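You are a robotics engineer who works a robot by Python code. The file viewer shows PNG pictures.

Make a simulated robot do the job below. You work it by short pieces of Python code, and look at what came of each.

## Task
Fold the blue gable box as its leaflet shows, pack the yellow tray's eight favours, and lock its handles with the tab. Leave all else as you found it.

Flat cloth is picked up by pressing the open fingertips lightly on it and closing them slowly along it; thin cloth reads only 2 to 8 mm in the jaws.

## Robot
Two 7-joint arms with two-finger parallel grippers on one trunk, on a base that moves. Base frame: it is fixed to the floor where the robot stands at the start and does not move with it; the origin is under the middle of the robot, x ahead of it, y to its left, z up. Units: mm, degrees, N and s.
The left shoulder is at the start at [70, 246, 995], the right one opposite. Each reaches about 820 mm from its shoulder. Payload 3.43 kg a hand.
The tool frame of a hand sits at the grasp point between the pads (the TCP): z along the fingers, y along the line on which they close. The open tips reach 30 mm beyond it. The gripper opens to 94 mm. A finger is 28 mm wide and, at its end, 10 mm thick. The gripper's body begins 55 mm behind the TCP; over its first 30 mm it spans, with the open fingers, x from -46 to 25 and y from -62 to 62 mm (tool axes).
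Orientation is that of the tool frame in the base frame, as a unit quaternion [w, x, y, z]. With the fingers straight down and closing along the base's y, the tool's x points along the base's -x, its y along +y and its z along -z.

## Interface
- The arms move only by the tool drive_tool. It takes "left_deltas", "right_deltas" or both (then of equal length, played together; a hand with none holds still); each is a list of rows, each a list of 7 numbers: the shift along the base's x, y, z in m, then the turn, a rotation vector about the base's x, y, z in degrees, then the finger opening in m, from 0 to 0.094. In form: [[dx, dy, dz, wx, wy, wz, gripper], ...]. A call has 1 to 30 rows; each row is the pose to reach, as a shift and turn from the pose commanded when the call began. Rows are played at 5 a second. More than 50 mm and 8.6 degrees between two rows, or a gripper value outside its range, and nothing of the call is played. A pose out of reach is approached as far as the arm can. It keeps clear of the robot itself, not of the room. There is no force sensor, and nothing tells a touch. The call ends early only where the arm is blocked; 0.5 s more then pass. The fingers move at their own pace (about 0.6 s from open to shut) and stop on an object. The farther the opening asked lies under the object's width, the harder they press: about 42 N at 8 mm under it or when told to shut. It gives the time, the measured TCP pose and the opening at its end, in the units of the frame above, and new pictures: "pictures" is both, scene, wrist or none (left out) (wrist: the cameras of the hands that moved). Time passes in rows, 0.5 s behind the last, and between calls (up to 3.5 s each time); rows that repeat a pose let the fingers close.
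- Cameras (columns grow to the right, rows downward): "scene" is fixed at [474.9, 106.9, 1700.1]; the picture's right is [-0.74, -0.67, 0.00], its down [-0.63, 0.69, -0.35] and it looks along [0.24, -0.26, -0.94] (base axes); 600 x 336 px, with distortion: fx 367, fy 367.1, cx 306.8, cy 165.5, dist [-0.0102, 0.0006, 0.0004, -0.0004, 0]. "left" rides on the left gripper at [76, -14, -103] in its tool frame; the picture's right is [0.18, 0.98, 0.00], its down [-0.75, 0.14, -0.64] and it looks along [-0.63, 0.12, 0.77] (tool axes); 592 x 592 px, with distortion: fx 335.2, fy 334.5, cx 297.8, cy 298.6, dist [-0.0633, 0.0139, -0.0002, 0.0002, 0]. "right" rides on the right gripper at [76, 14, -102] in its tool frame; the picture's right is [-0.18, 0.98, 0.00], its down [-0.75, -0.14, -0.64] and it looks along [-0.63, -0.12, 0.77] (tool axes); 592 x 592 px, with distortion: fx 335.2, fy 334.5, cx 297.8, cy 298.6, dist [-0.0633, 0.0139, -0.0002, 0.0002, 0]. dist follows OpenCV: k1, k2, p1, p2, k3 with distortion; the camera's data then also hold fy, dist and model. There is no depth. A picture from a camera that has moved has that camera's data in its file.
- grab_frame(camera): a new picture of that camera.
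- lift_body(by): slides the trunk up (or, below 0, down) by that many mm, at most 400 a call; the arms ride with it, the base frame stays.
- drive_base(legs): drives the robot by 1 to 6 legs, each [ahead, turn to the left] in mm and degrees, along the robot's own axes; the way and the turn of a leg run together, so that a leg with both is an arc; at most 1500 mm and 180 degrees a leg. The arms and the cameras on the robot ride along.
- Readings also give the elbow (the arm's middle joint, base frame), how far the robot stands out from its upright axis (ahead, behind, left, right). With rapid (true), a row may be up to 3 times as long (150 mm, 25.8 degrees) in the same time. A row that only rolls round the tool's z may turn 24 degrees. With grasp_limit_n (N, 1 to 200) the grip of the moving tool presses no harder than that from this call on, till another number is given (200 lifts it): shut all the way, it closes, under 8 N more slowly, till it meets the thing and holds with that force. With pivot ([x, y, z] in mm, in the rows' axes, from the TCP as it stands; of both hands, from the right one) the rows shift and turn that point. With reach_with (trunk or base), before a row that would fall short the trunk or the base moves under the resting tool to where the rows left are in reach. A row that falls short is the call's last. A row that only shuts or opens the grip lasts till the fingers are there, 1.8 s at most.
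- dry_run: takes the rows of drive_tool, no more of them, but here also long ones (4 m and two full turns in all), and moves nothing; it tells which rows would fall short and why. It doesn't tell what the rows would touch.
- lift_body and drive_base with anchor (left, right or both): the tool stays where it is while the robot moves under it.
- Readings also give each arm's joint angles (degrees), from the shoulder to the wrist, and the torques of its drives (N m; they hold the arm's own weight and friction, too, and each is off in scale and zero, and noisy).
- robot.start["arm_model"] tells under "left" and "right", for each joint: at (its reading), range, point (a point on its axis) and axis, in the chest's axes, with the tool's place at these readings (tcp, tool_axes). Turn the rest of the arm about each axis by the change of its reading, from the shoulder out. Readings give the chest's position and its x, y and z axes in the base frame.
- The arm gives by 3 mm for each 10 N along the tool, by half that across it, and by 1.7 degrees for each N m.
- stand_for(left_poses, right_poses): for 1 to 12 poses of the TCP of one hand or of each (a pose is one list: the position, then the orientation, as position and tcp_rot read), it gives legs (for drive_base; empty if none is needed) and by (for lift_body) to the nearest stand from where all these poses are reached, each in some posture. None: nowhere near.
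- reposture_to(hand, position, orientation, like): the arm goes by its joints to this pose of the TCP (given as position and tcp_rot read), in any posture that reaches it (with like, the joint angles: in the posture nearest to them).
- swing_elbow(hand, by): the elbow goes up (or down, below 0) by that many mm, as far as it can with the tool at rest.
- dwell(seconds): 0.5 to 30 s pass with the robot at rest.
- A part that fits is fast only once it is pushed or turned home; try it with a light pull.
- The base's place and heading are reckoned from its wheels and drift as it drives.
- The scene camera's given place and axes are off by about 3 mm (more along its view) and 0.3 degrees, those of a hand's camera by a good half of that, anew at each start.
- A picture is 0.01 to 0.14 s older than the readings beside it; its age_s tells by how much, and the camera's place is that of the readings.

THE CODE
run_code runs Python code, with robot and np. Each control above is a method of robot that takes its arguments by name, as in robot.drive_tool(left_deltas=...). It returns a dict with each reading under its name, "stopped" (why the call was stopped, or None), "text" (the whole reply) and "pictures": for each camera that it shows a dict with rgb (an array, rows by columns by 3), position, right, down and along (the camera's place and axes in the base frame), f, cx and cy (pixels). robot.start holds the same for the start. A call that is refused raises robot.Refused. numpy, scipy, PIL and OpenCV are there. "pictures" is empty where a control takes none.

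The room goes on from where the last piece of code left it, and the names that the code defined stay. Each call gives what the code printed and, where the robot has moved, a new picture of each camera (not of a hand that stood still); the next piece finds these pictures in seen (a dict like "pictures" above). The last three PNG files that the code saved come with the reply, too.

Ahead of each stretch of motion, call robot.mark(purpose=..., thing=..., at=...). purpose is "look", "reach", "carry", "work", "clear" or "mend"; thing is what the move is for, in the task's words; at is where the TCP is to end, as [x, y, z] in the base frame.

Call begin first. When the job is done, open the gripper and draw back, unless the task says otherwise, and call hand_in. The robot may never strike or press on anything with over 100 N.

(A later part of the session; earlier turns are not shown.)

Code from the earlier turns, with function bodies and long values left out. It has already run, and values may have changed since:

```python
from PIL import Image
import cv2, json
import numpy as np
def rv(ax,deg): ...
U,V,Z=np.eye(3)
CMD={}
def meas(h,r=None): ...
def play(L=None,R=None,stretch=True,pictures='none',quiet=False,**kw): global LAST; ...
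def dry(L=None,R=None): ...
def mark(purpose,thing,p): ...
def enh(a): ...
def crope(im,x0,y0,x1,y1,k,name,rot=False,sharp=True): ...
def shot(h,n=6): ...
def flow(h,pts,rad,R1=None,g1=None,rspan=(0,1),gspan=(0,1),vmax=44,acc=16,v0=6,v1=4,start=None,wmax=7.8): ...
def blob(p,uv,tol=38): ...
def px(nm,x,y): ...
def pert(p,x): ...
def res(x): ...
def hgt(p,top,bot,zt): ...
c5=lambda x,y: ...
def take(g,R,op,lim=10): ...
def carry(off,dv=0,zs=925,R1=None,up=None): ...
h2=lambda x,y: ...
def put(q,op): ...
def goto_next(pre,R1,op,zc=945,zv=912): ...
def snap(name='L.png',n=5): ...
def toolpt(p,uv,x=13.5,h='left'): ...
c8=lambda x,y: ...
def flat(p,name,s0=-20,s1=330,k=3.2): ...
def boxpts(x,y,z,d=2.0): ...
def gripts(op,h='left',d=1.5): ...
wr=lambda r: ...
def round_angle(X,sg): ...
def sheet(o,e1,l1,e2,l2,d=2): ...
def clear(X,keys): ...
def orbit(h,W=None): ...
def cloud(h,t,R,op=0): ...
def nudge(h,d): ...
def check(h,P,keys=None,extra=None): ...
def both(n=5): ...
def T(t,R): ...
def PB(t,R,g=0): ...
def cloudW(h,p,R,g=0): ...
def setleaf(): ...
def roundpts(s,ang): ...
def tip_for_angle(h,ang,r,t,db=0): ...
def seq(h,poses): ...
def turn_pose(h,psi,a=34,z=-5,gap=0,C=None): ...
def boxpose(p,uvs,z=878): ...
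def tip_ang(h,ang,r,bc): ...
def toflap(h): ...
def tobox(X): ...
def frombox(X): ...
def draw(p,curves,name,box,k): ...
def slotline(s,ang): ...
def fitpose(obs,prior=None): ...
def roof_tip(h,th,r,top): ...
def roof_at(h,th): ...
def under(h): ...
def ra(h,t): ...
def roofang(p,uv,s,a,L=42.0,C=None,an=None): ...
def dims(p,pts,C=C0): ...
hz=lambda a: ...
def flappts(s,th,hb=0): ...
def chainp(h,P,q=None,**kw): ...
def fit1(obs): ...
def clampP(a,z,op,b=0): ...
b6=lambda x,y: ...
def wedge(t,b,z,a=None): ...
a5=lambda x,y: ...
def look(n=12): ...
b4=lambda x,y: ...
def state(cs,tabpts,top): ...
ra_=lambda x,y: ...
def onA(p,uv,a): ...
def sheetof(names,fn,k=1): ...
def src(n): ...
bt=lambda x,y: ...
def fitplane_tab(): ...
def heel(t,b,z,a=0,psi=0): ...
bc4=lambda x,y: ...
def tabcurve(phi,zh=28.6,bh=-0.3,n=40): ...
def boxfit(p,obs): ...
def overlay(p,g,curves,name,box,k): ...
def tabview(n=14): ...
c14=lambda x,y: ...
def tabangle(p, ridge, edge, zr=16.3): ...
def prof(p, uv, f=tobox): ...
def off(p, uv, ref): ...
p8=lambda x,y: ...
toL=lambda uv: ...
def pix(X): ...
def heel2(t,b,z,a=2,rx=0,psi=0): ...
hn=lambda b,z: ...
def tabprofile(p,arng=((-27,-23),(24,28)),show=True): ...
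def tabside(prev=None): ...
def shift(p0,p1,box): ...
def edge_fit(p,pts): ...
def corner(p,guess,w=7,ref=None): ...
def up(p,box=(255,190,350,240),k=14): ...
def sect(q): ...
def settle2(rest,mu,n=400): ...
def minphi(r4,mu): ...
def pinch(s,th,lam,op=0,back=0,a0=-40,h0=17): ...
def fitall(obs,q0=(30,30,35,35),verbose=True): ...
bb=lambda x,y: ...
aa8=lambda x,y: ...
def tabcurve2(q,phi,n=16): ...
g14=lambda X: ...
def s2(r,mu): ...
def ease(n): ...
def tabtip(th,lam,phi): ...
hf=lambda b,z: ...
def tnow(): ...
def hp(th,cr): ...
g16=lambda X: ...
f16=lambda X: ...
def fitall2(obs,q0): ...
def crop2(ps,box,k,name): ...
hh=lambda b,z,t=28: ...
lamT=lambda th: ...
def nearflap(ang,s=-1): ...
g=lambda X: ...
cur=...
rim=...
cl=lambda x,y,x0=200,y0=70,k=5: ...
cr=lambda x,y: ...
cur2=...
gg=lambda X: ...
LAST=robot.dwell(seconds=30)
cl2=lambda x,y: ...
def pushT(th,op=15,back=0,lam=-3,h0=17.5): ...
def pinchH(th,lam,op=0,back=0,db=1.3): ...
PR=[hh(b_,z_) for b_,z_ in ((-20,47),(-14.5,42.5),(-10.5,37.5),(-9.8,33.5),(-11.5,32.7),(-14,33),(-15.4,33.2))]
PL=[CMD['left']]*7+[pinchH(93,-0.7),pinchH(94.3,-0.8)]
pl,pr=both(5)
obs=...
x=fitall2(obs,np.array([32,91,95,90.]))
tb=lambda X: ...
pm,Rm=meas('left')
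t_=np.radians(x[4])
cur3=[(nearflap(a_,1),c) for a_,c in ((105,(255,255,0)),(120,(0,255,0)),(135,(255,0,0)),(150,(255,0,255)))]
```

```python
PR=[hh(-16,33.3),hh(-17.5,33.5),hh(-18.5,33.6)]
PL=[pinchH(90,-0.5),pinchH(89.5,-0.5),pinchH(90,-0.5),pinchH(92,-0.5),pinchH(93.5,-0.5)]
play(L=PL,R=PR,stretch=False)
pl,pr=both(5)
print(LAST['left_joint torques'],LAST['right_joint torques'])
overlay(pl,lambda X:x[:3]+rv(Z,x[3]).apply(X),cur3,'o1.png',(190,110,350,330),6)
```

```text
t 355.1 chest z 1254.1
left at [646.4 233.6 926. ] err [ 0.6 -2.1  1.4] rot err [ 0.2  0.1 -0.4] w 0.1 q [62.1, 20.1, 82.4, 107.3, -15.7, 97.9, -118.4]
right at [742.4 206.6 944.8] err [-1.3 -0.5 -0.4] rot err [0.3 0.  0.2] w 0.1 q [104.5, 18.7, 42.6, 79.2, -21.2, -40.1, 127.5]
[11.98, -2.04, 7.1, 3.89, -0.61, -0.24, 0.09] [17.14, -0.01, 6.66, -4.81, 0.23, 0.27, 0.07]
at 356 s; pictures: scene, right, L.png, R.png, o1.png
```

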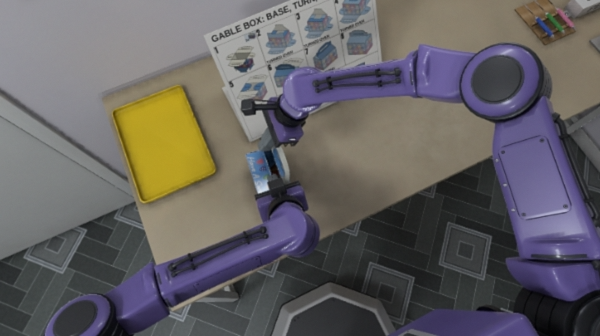

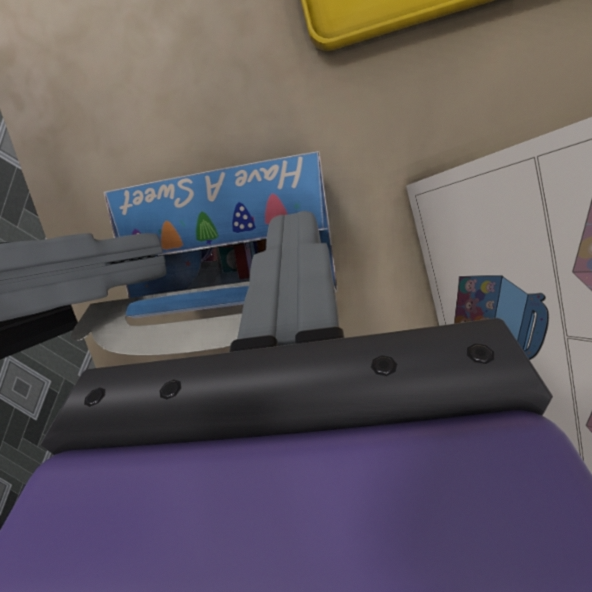

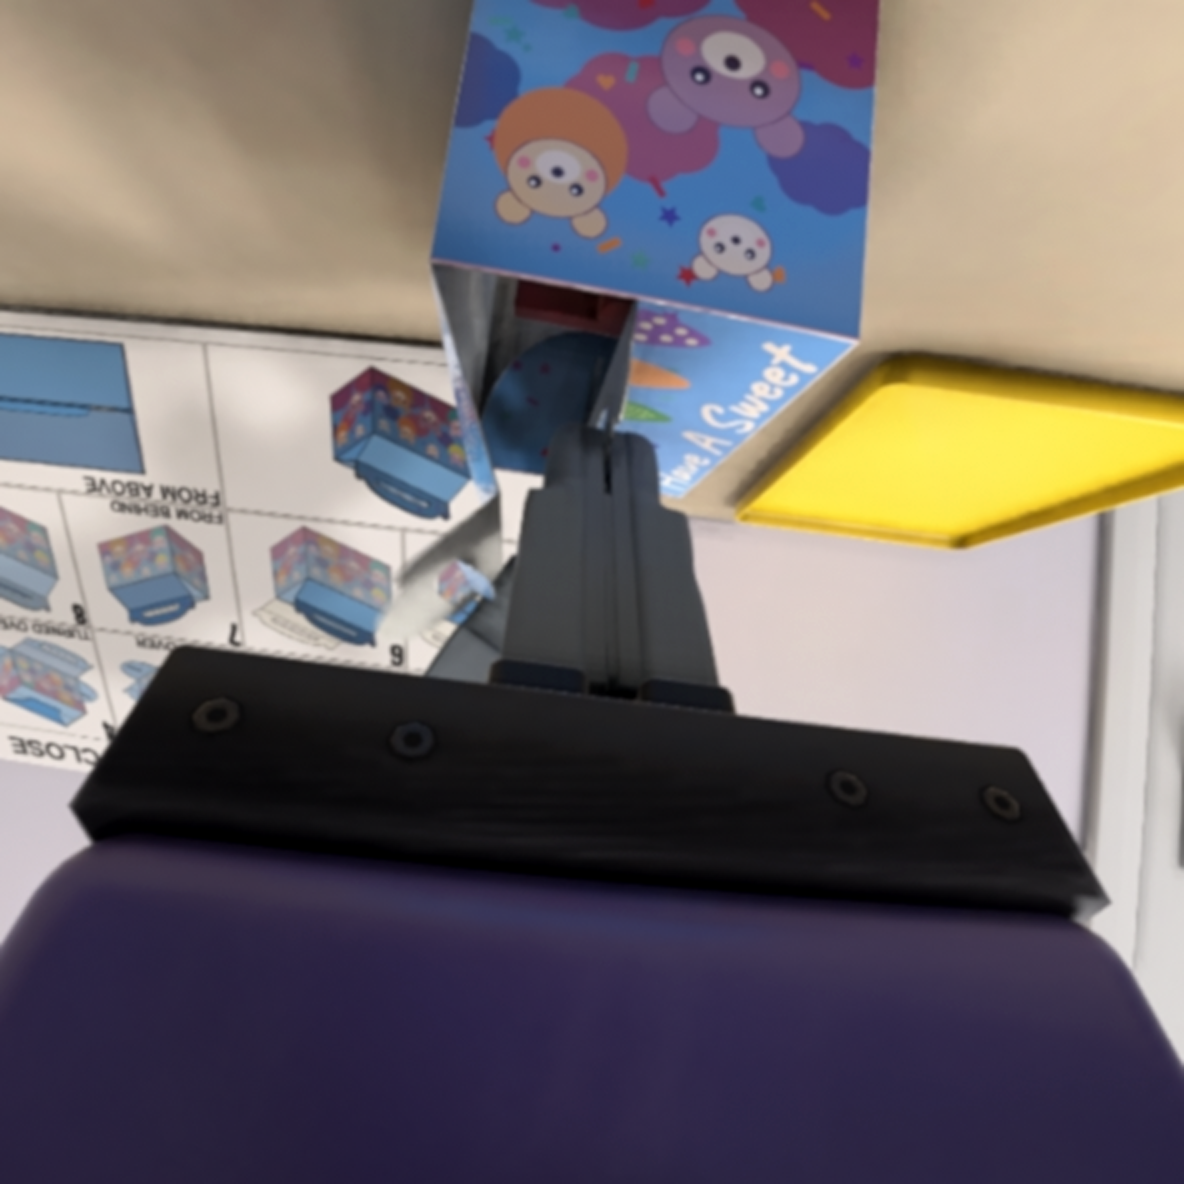

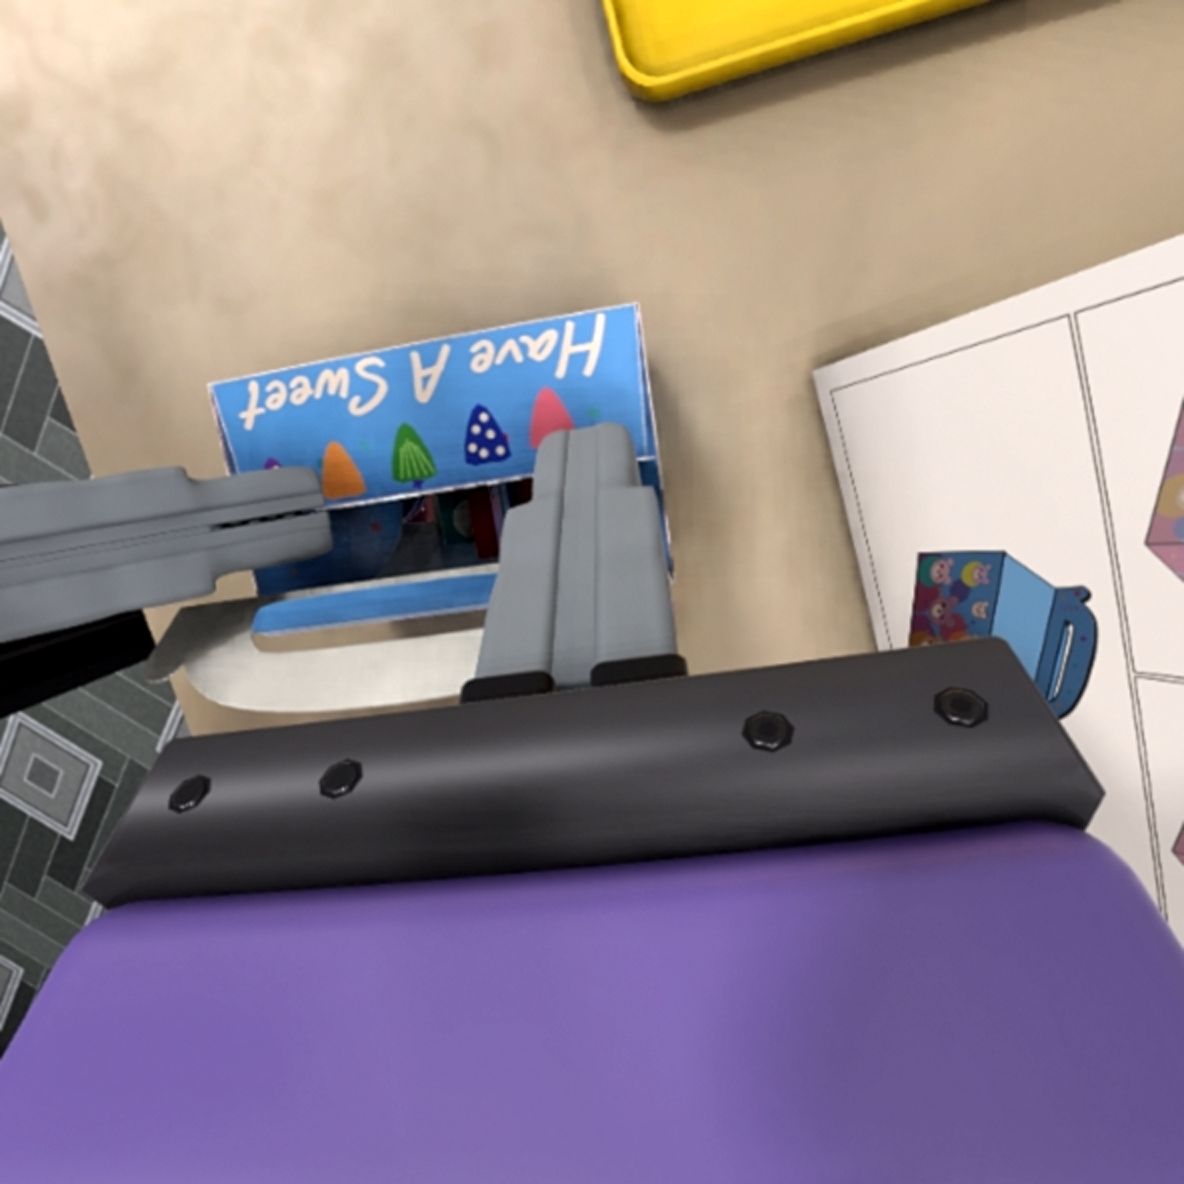

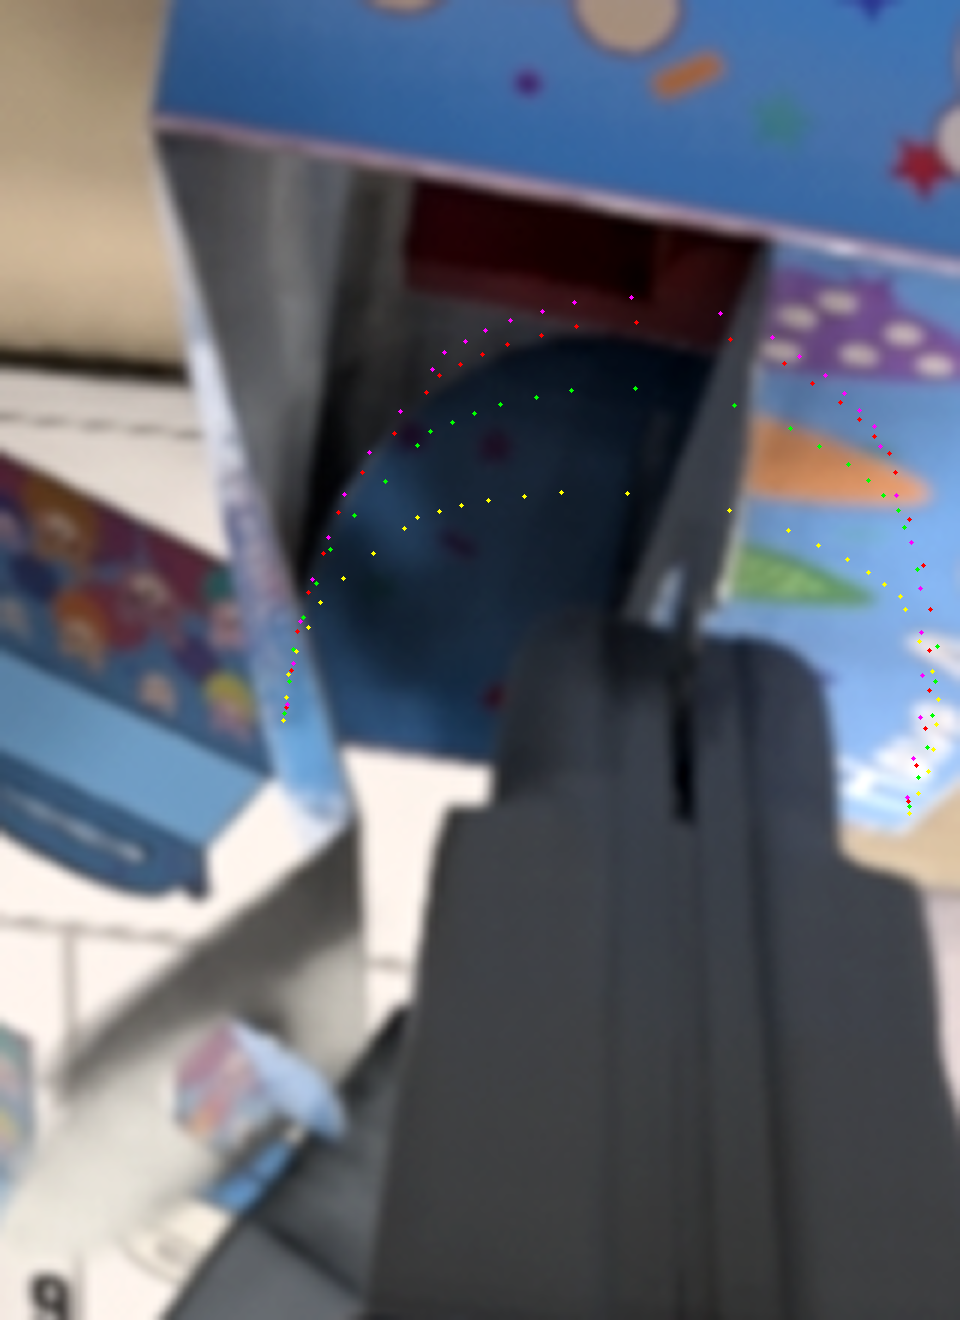

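```python
c6=lambda x,y:cl(x,y,190,110,6)
obs=[(pl,('h',-1,-60.7,0),c6(358,813)),(pl,('box',-63.6,38.75,0),h2(859,340)),(pl,('box',-63.6,-38.75,0),h2(432,259)),(pl,('box',63.6,38.75,0),h2(680,497)),
(pr,('box',63.6,38.75,0),h2(637,302)),(pr,('box',-63.6,38.75,0),h2(207,384)),(pr,('h',-1,-51.6,18.9),h2(183,666)),(pr,('h',-1,-60.7,0),h2(178,608))]
x=fitall2(obs,np.array([25,91,62,90.]))
pm,Rm=meas('right');print('heel',tb(pm+Rm.apply([-13.5,0,30])))
pm,Rm=meas('left');print('corner',tb(pm+Rm.apply([13.5,0,30])),'step',tb(pm+Rm.apply([13.5,-14,2])))
t_=np.radians(x[4]);print('ridge',-38.75+42*np.sin(t_),42*np.cos(t_))
```

```text
box [695.7 231.9 879.5  -5.9] roll,pitch [ 0.6 -0.2] roofs [24.3 91. ] creases [62.1 90. ] sd [ 0.4 60.   1.5 60.   0.3  0.2] cams [-0.1, 0.2, -0.1, -0.1, 0.1, 0.0, 0.1, -0.2, 0.0, 0.0, -0.1, 0.0] max 1.7
heel [ 49.  -18.1  32.5]
corner [-37.6  -3.   15.7] step [-57.3 -17.2  35.4]
ridge -21.493648596164682 38.29123053947667
at 356 s; pictures: none, as the robot has not moved
```

```python
for r in ([58,59,62,59,107],[59,59,62,59,107],[59,61,62,59,107],[59,59,62,52,107],[59,59,52,59,107],[56,59,62,59,107],[59,59,62,59,125],[59,62,62,60,115]):
    print(r,[s2(r,mu) for mu in (0.0,0.4)])
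PR=[hh(-17.3,33.4),hh(-16.2,33.3)]
PL=[pinchH(94,-1),pinchH(94.3,-1.2)]
play(L=PL,R=PR,stretch=False)
pl=shot('left',5)
overlay(pl,lambda X:x[:3]+rv(Z,x[3]).apply(X),cur3,'o1.png',(190,110,350,330),6)
```

```text
[58, 59, 62, 59, 107] [([59, 60, 62, 59, 107], 6.0, 1.6), ([59, 60, 62, 59, 107], 6.0, 1.6)]
[59, 59, 62, 59, 107] [([60, 60, 62, 59, 107], 5.4, 2.2), ([60, 60, 62, 59, 107], 5.3, 2.3)]
[59, 61, 62, 59, 107] [([60, 62, 62, 59, 107], 4.6, 3.3), ([60, 62, 62, 59, 107], 4.6, 3.3)]
[59, 59, 62, 52, 107] [([60, 60, 62, 52, 107], 4.1, 3.4), ([60, 60, 62, 52, 107], 4.1, 3.4)]
[59, 59, 52, 59, 107] [([59, 60, 52, 59, 107], 4.4, 3.1), ([59, 60, 53, 59, 107], 4.3, 3.1)]
[56, 59, 62, 59, 107] [([57, 60, 62, 59, 107], 7.4, 0.5), ([57, 60, 62, 59, 107], 7.4, 0.5)]
[59, 59, 62, 59, 125] [([59, 62, 62, 59, 125], 5.4, 1.9), ([60, 62, 62, 59, 125], 4.6, 2.5)]
[59, 62, 62, 60, 115] [([60, 63, 62, 60, 115], 4.7, 3.2), ([60, 63, 62, 60, 115], 4.7, 3.2)]
t 357.1 chest z 1254.1
left at [646.  234.8 923.9] err [ 0.2 -0.4 -0.1] rot err [-0.1 -0.  -0.4] w 0.1 q [62.2, 19.8, 82.1, 107.0, -15.9, 98.2, -118.6]
right at [743.2 208.6 945.1] err [-0.8 -0.8  0.2] rot err [0.3 0.  0.2] w 0.1 q [104.5, 18.4, 42.6, 79.1, -21.1, -40.0, 127.6]
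at 357 s; pictures: scene, o1.png
```

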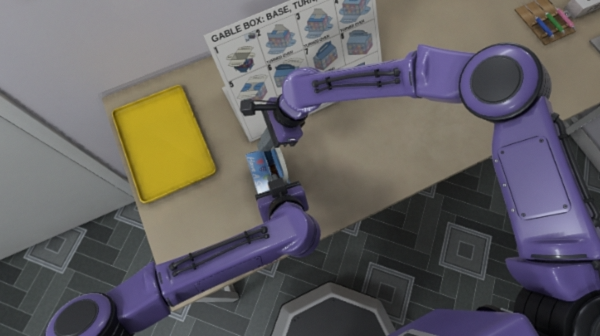

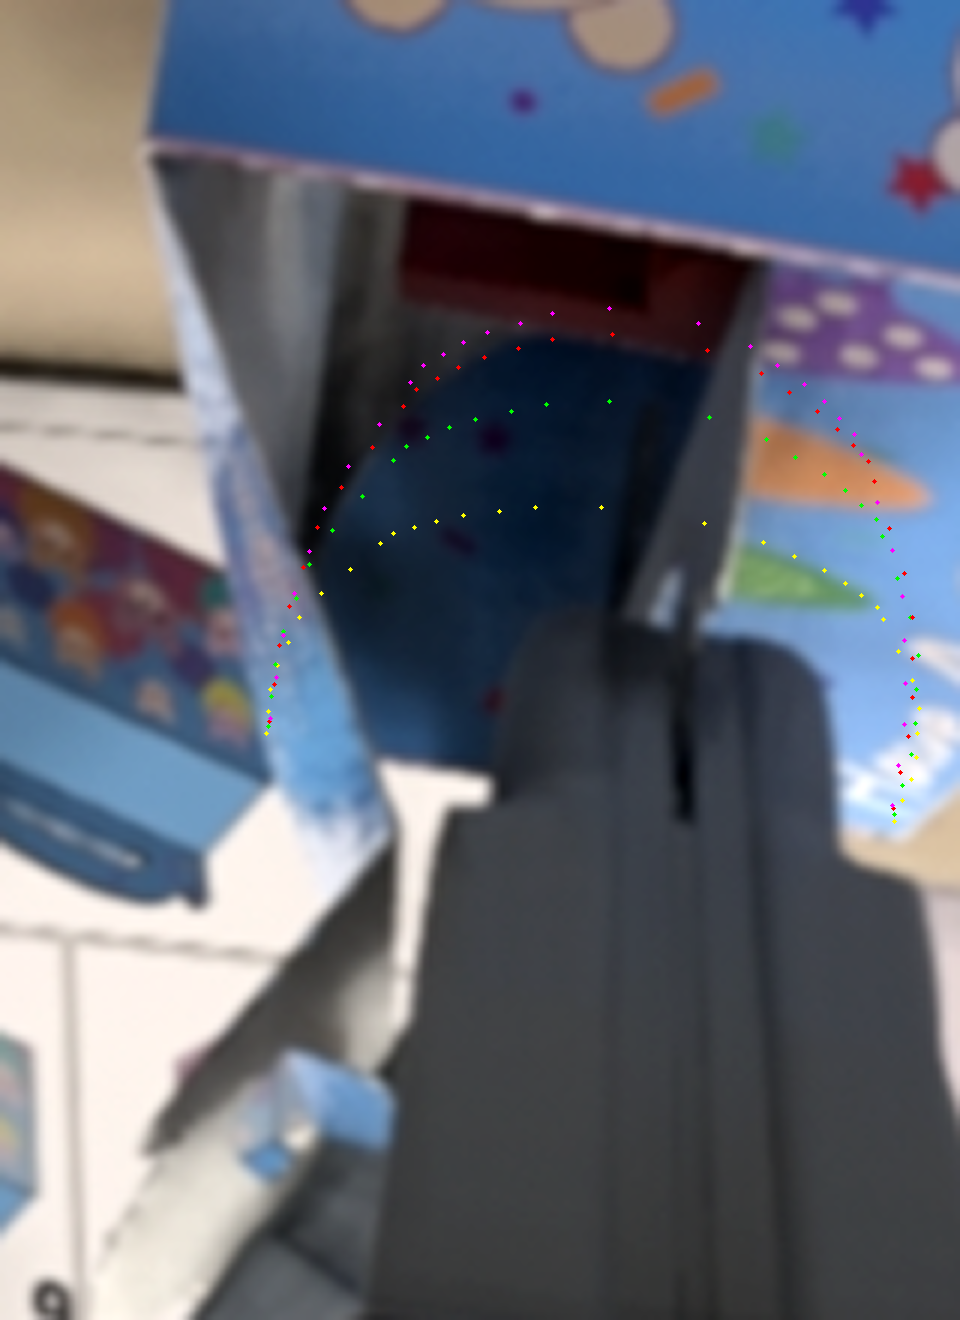

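```python
pr=shot('right',5)
Image.fromarray(cv2.resize(enh(pr['rgb']),None,fx=2,fy=2,interpolation=cv2.INTER_CUBIC)).save('R.png')
Image.fromarray(cv2.resize(enh(pl['rgb']),None,fx=2,fy=2,interpolation=cv2.INTER_CUBIC)).save('L.png')
p2=dict(pr);p2['rgb']=(np.clip((pr['rgb']/255.)**.6,0,1)*255).astype(np.uint8)
overlay(p2,lambda X:x[:3]+rv(Z,x[3]).apply(X),cur+[(rim,(255,255,255))],'o1.png',(95,140,345,330),5)
```

```text
at 357 s; pictures: R.png, L.png, o1.png
```

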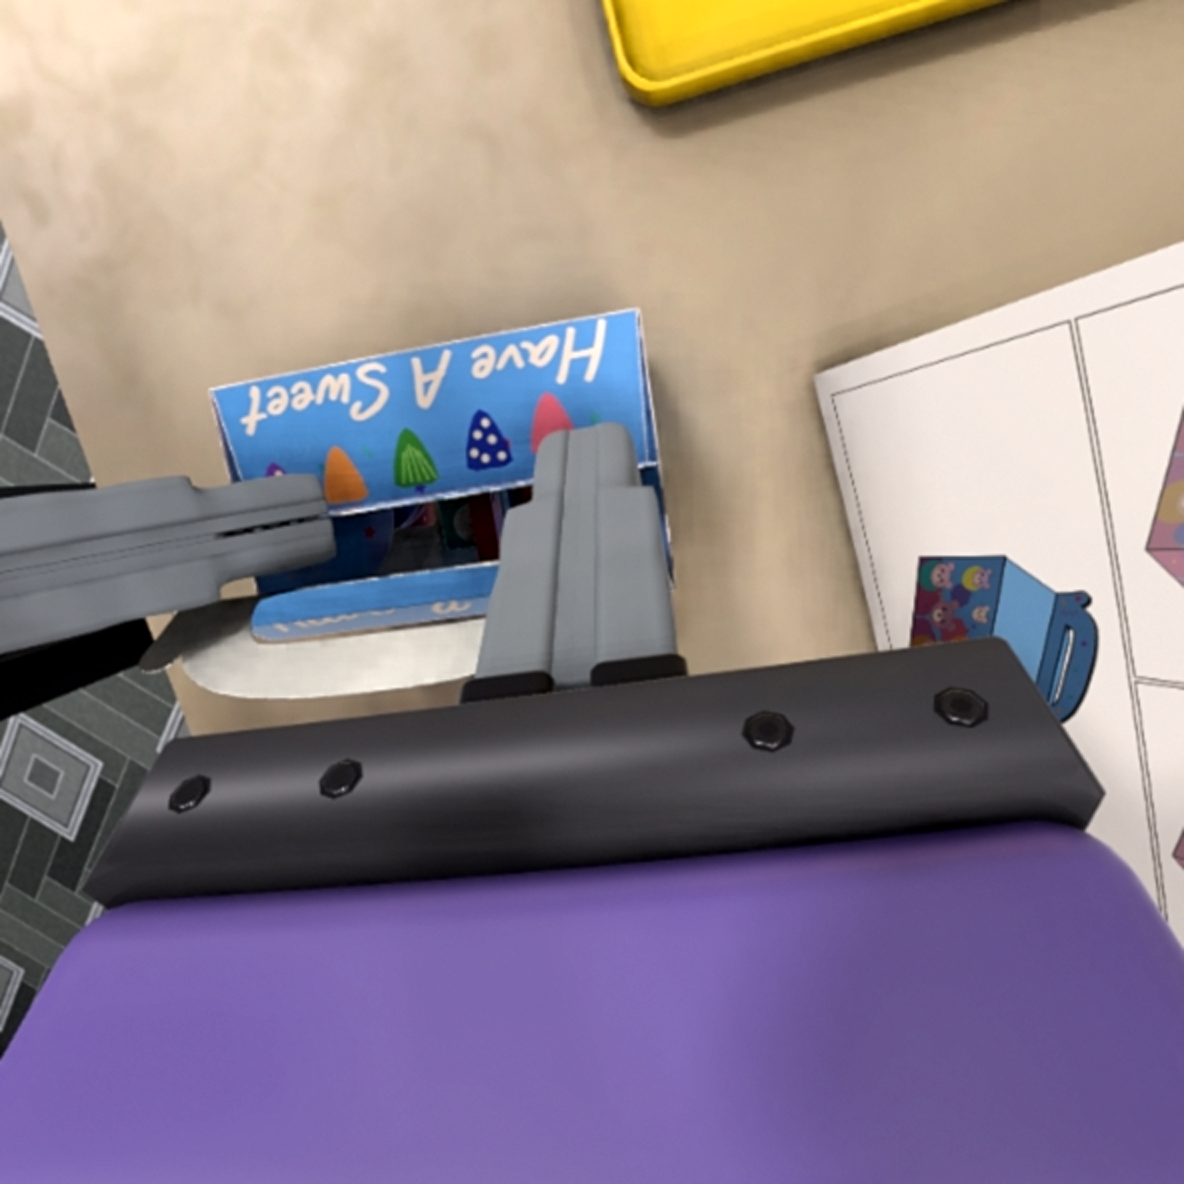

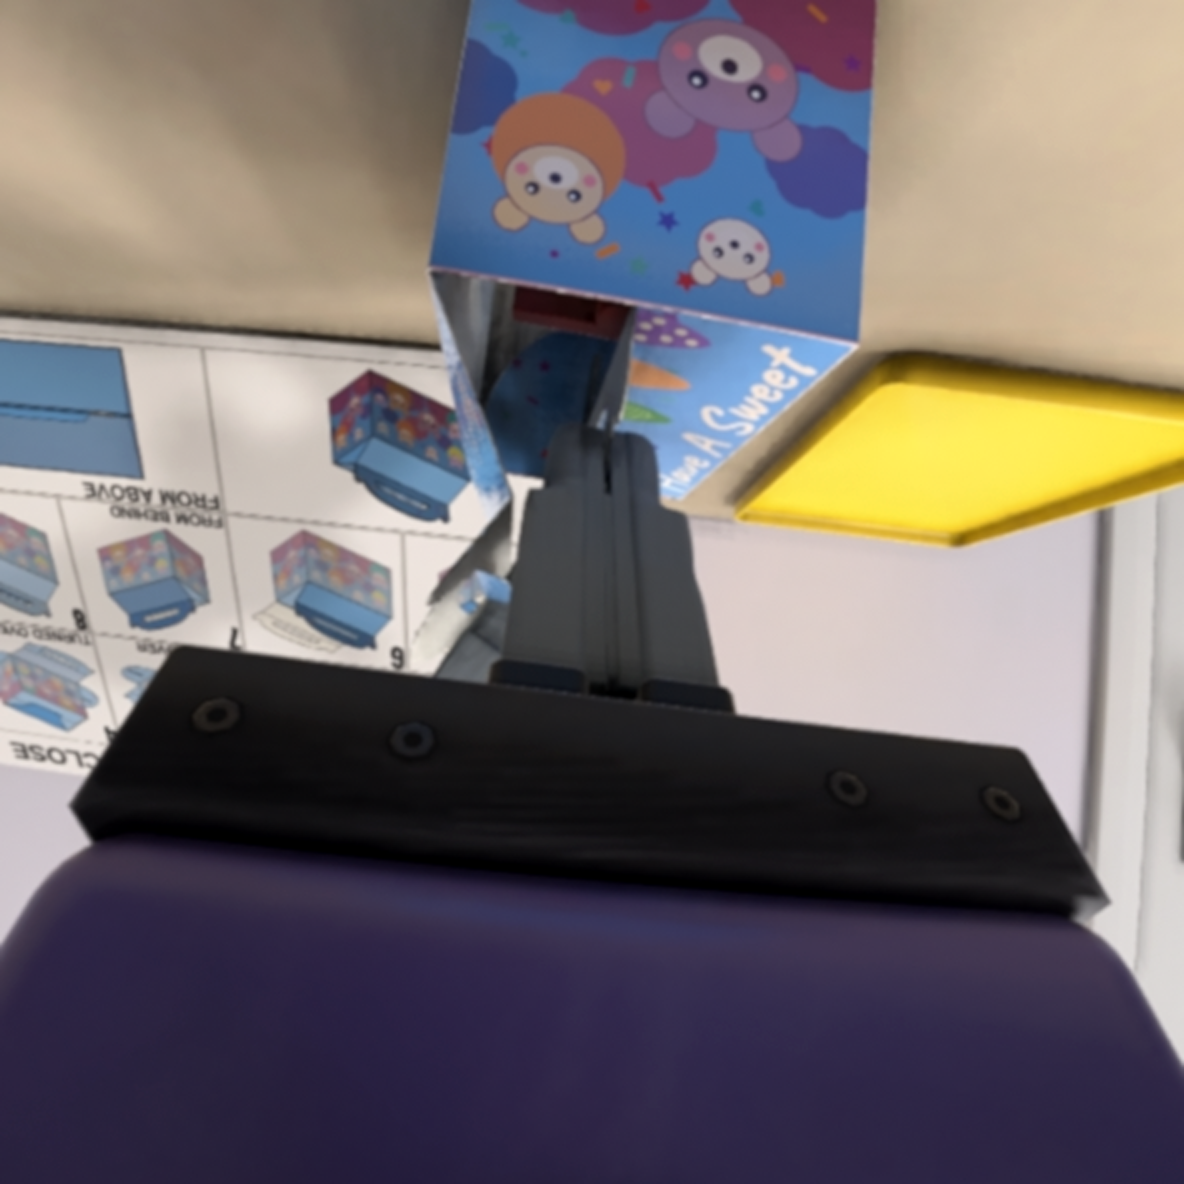

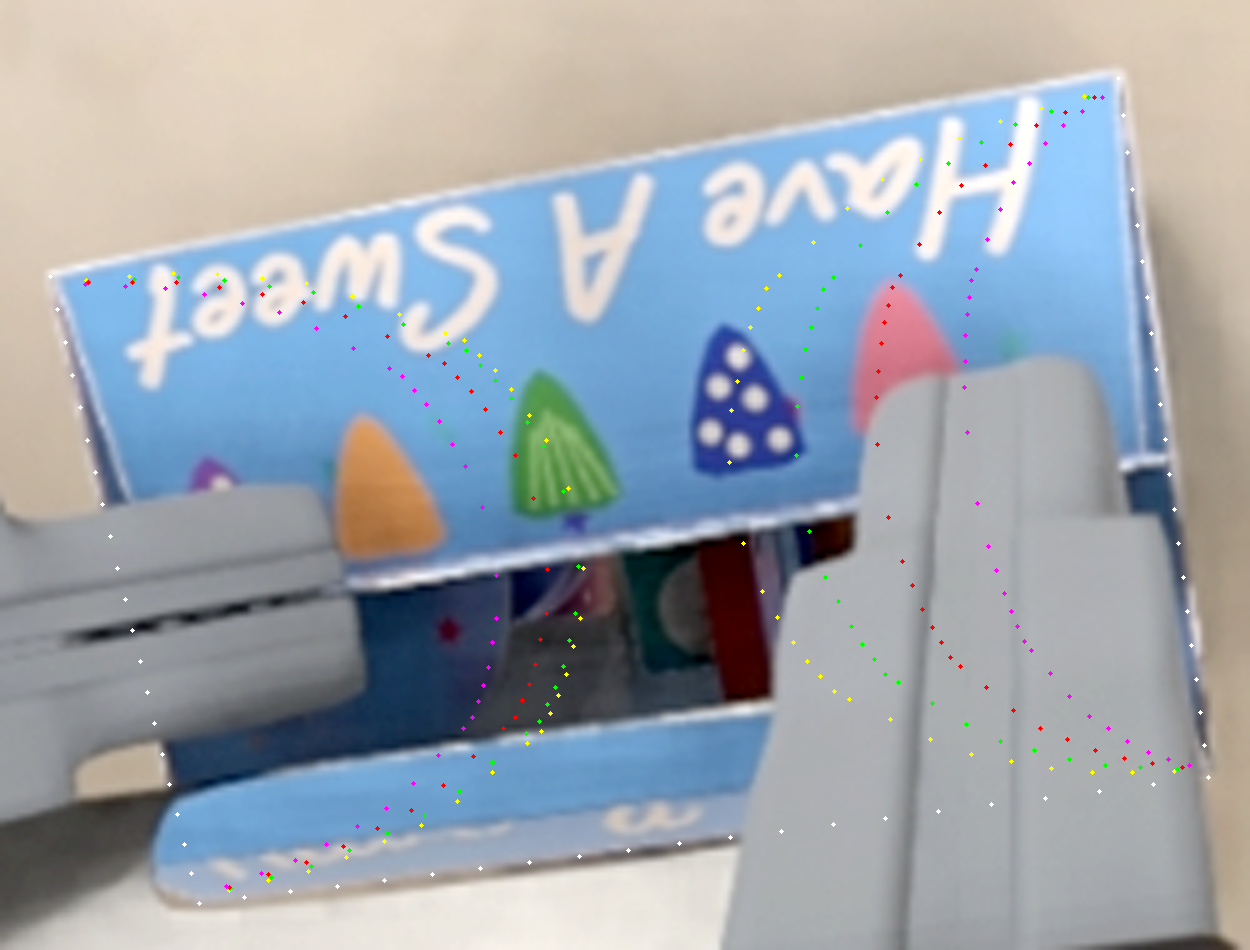

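```python
mark('work','blue gable box: hold the crease of the roof with the hole so that it sets',pinchH(93,-1.2)[0])
play(L=[pinchH(93.1,-1.2)])
pr=shot('right',5)
p2=dict(pr);p2['rgb']=(np.clip((pr['rgb']/255.)**.6,0,1)*255).astype(np.uint8)
overlay(p2,lambda X:x[:3]+rv(Z,x[3]).apply(X),cur+[(rim,(255,255,255))],'o1.png',(95,140,345,330),5)
```

```text
t 357.7 chest z 1254.1
left at [646.1 234.8 924.4] err [ 0.3 -0.3 -0.5] rot err [-0.2 -0.  -0.6] w 0.1 q [62.3, 19.8, 82.1, 107.1, -15.9, 98.3, -118.6]
at 358 s; pictures: scene, o1.png
```

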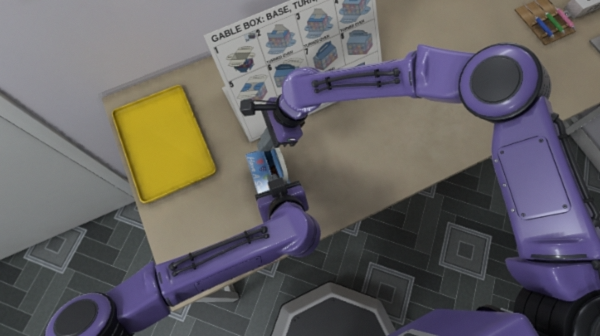

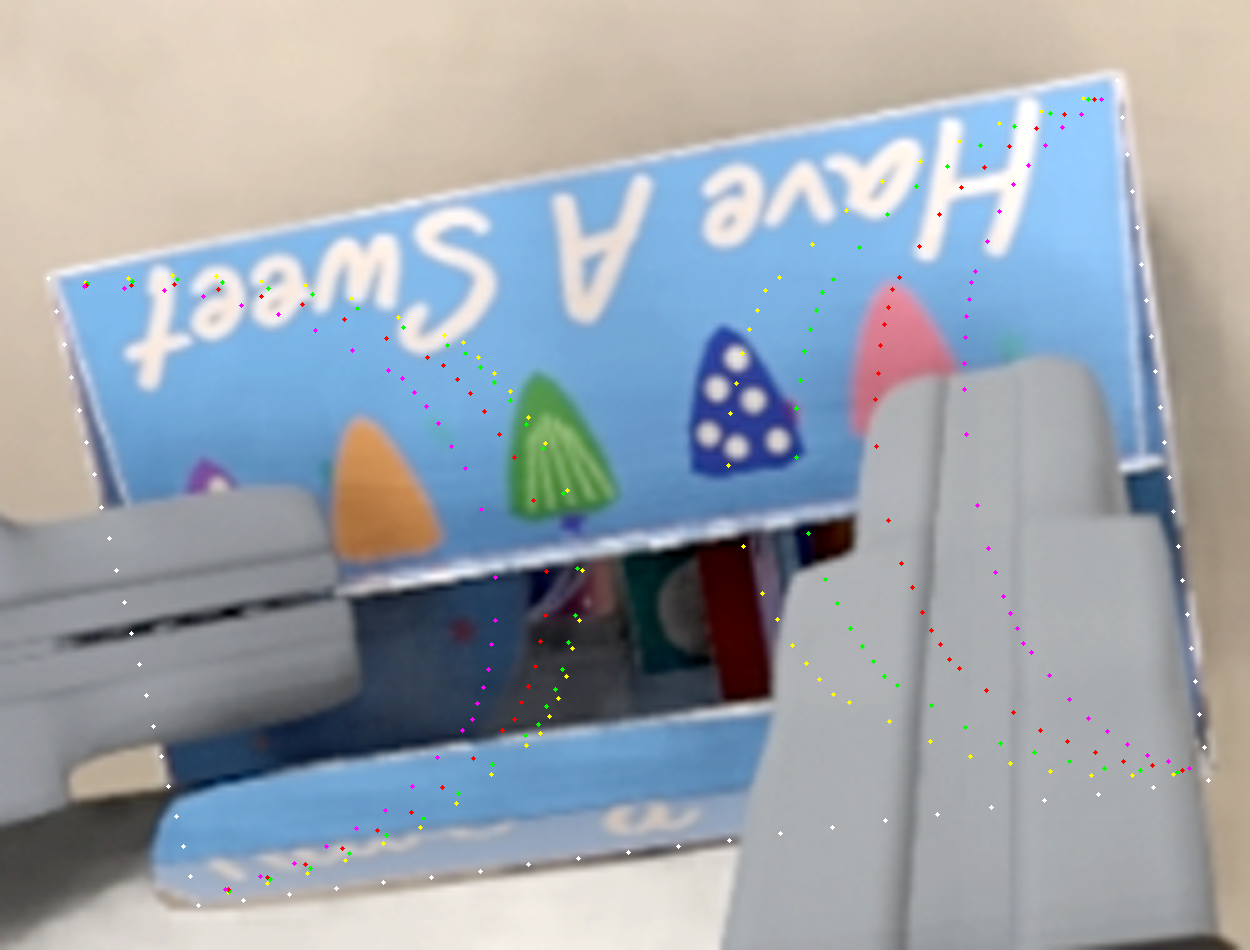

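```python
LAST=robot.dwell(seconds=20)
e=ease(6)
PL=[pinchH(93.1+(61-93.1)*t,-1.2) for t in e]+[pinchH(61,-1.2,op=14)]
PR=[hh(-16.2+(-23.3+16.2)*t,33.3+(48.5-33.3)*t) for t in e]
dry(L=PL,R=PR)
mark('work','blue gable box: let the roof with the hole come up',PL[-1][0])
play(L=PL,R=PR,stretch=False)
pl,pr=both(5)
crope(pl['rgb'],190,60,450,300,5,'cL.png')
```

```text
left 7 every row is in reach
right 6 every row is in reach
t 379.9 chest z 1256.4
left at [646.1 239.9 948.3] err [-0.2 -0.4  0.8] rot err [-0.2 -0.  -0.6] w 13.9 q [64.3, 21.5, 83.6, 110.4, -14.6, 100.6, -120.7]
right at [741.5 201.8 960.6] err [-1.7 -0.5  0.5] rot err [0.3 0.  0.2] w 0.1 q [106.8, 19.8, 42.2, 80.9, -20.5, -40.9, 127.9]
at 381 s; pictures: scene, right, left, L.png, R.png, cL.png
```

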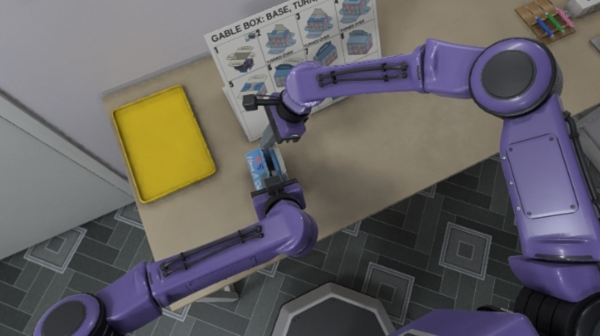

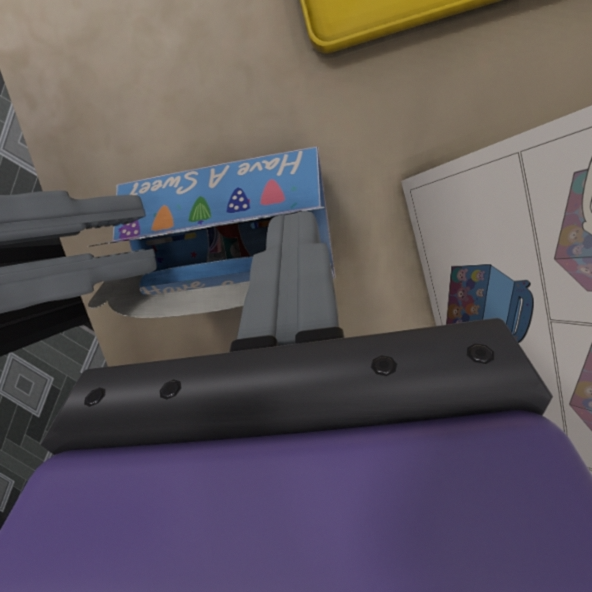

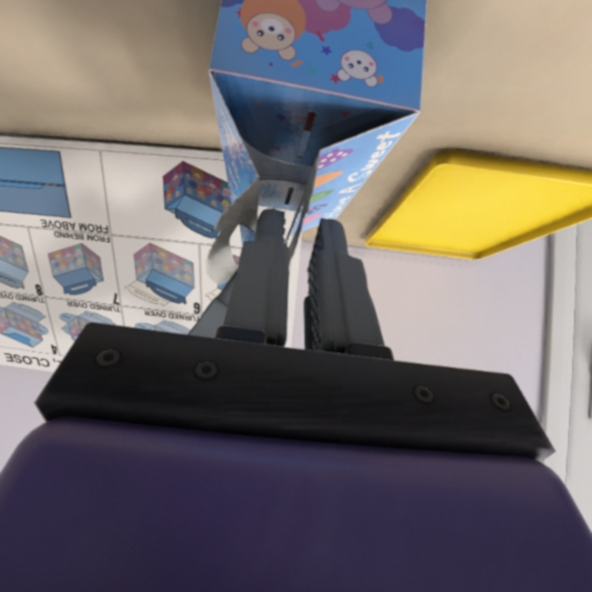

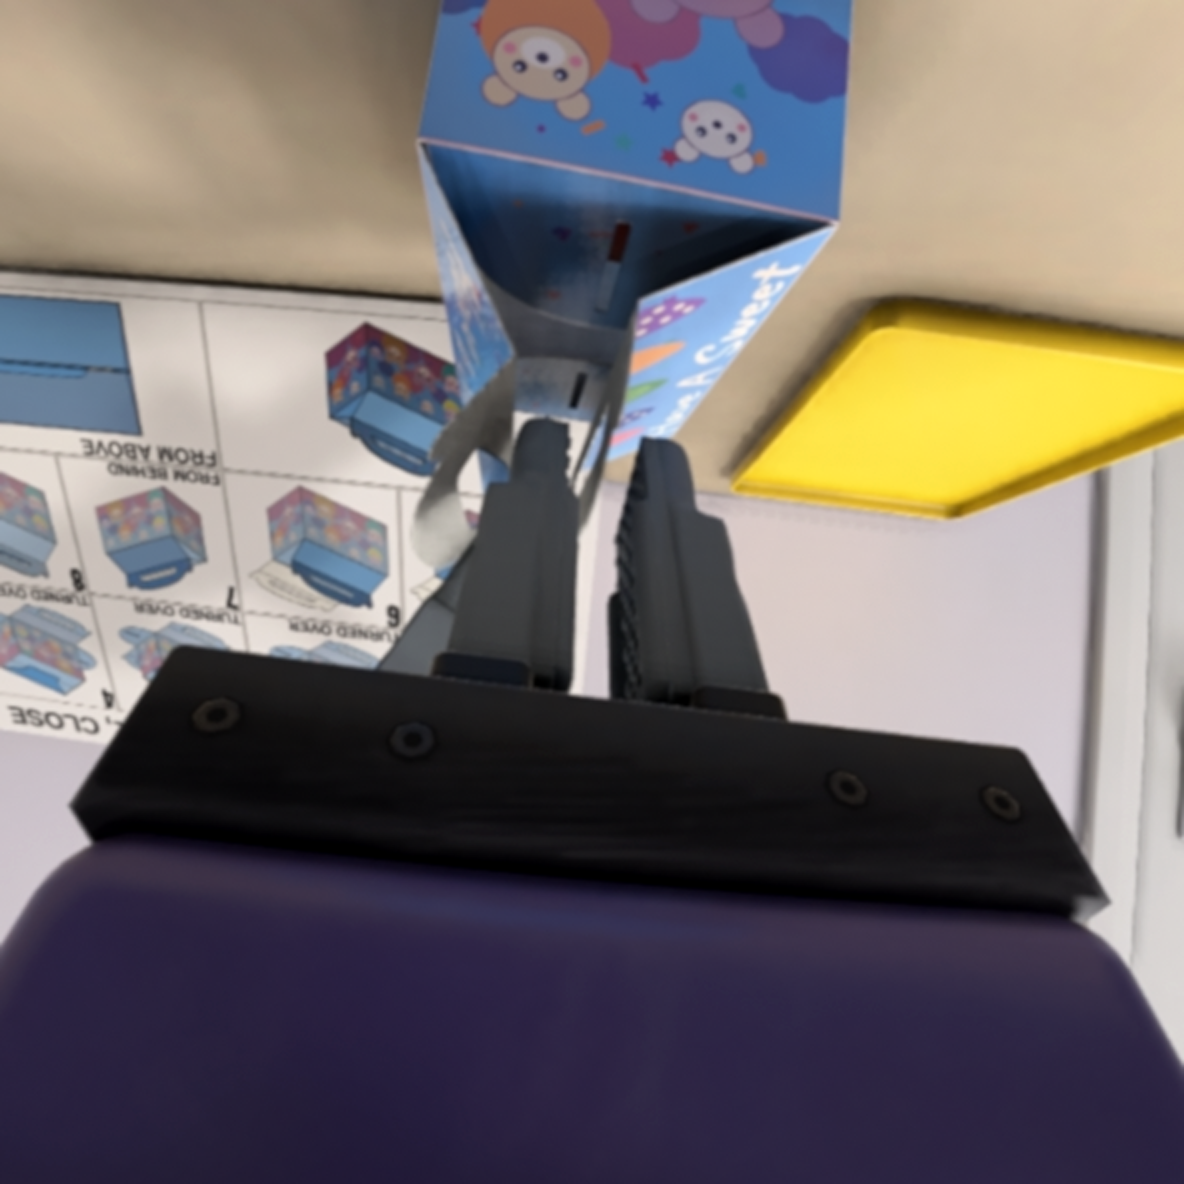

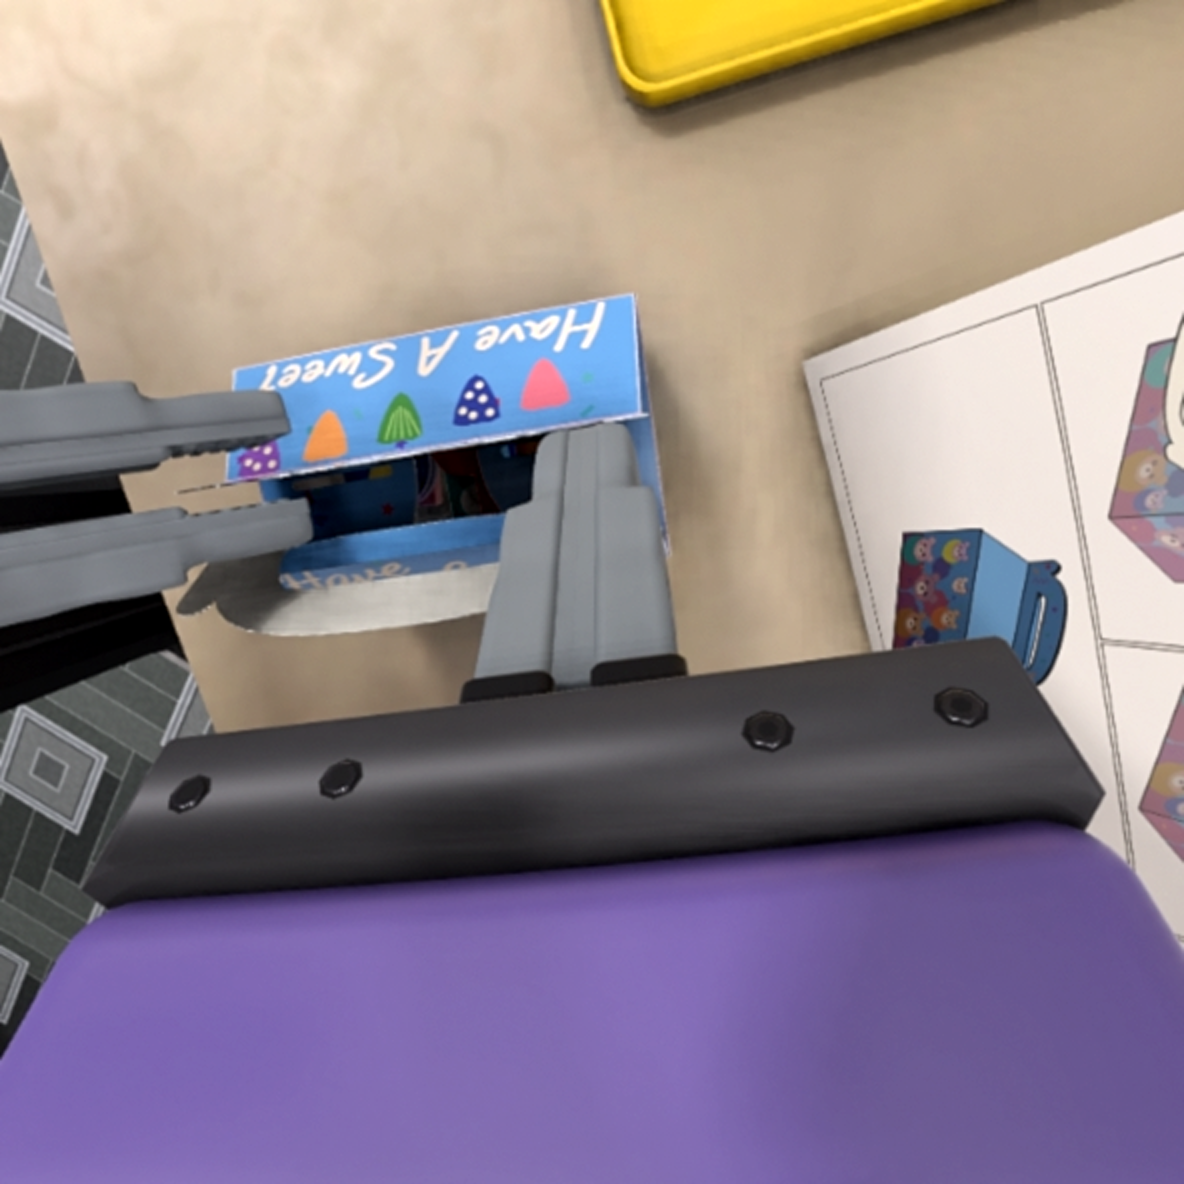

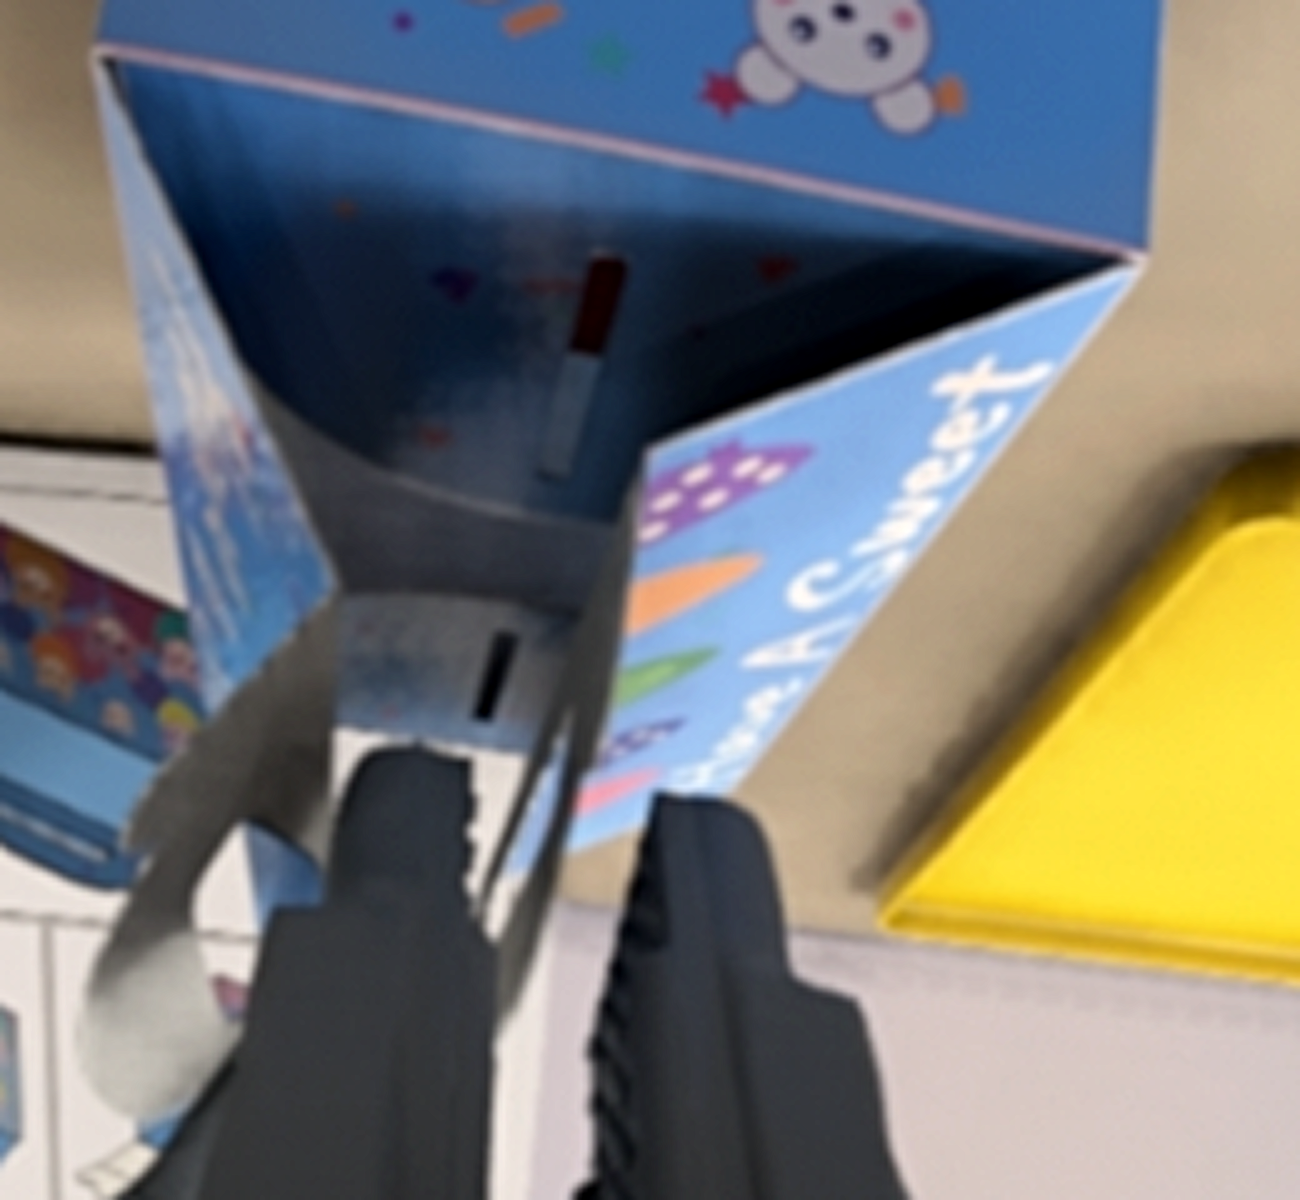

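```python
c5=lambda x,y:cl(x,y,190,60,5)
obs=[(pl,('h',-1,-60.7,0),c5(340,588)),(pl,('box',-63.6,38.75,0),c5(1146,257)),(pl,('box',-63.6,-38.75,0),c5(95,46)),(pl,('h',1,-60.7,0),c5(647,446)),(pl,('h',1,60.7,0),c5(505,872)),
(pr,('box',63.6,38.75,0),h2(635,294)),(pr,('box',-63.6,38.75,0),h2(233,369)),(pr,('box',63.6,-38.75,0),h2(671,555)),(pr,('h',-1,-51.6,18.9),h2(215,603)),(pr,('h',-1,-60.7,0),h2(211,561)),(pr,('h',1,-60.7,0),h2(225,483)),(pr,('h',1,60.7,0),h2(640,414))]
x=fitall2(obs,np.array([33,60,65,59.]))
pm,Rm=meas('right');print('heel',tb(pm+Rm.apply([-13.5,0,30])))
pm,Rm=meas('left');print('corner',tb(pm+Rm.apply([13.5,0,30])))
gg=lambda X:x[:3]+(rv(Z,x[3])*rv(U,x[8])*rv(V,x[9])).apply(X)
def outl(s,th,c):
    t=np.radians(th);l=np.radians(c-th);return np.array([[a_,s*(38.75-42*np.sin(t)+hz(a_)*np.sin(l)),42*np.cos(t)+hz(a_)*np.cos(l)] for a_ in np.arange(-60,61,3)])
overlay(pr,gg,[(outl(1,x[5],c_),col) for c_,col in ((54,(255,255,0)),(60,(0,255,0)),(66,(255,0,0)))]+[(outl(-1,x[4],x[6]),(255,0,255))],'o1.png',(80,140,345,330),5)
overlay(pl,gg,cur2,'o2.png',(190,60,450,300),5)
```

```text
box [695.4 233.1 879.1  -5.3] roll,pitch [0.4 0.7] roofs [31.  58.5] creases [62.7 59. ] sd [ 0.3  0.3  1.5 60.   0.3  0.2] cams [-0.1, 0.1, 0.8, -0.2, -0.1, -0.2, 0.1, -0.1, -0.9, 0.1, -0.1, 0.3] max 3.3
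heel [ 48.8 -24.5  48.6]
corner [-38.    2.6  38.4]
at 381 s; pictures: o1.png, o2.png
```

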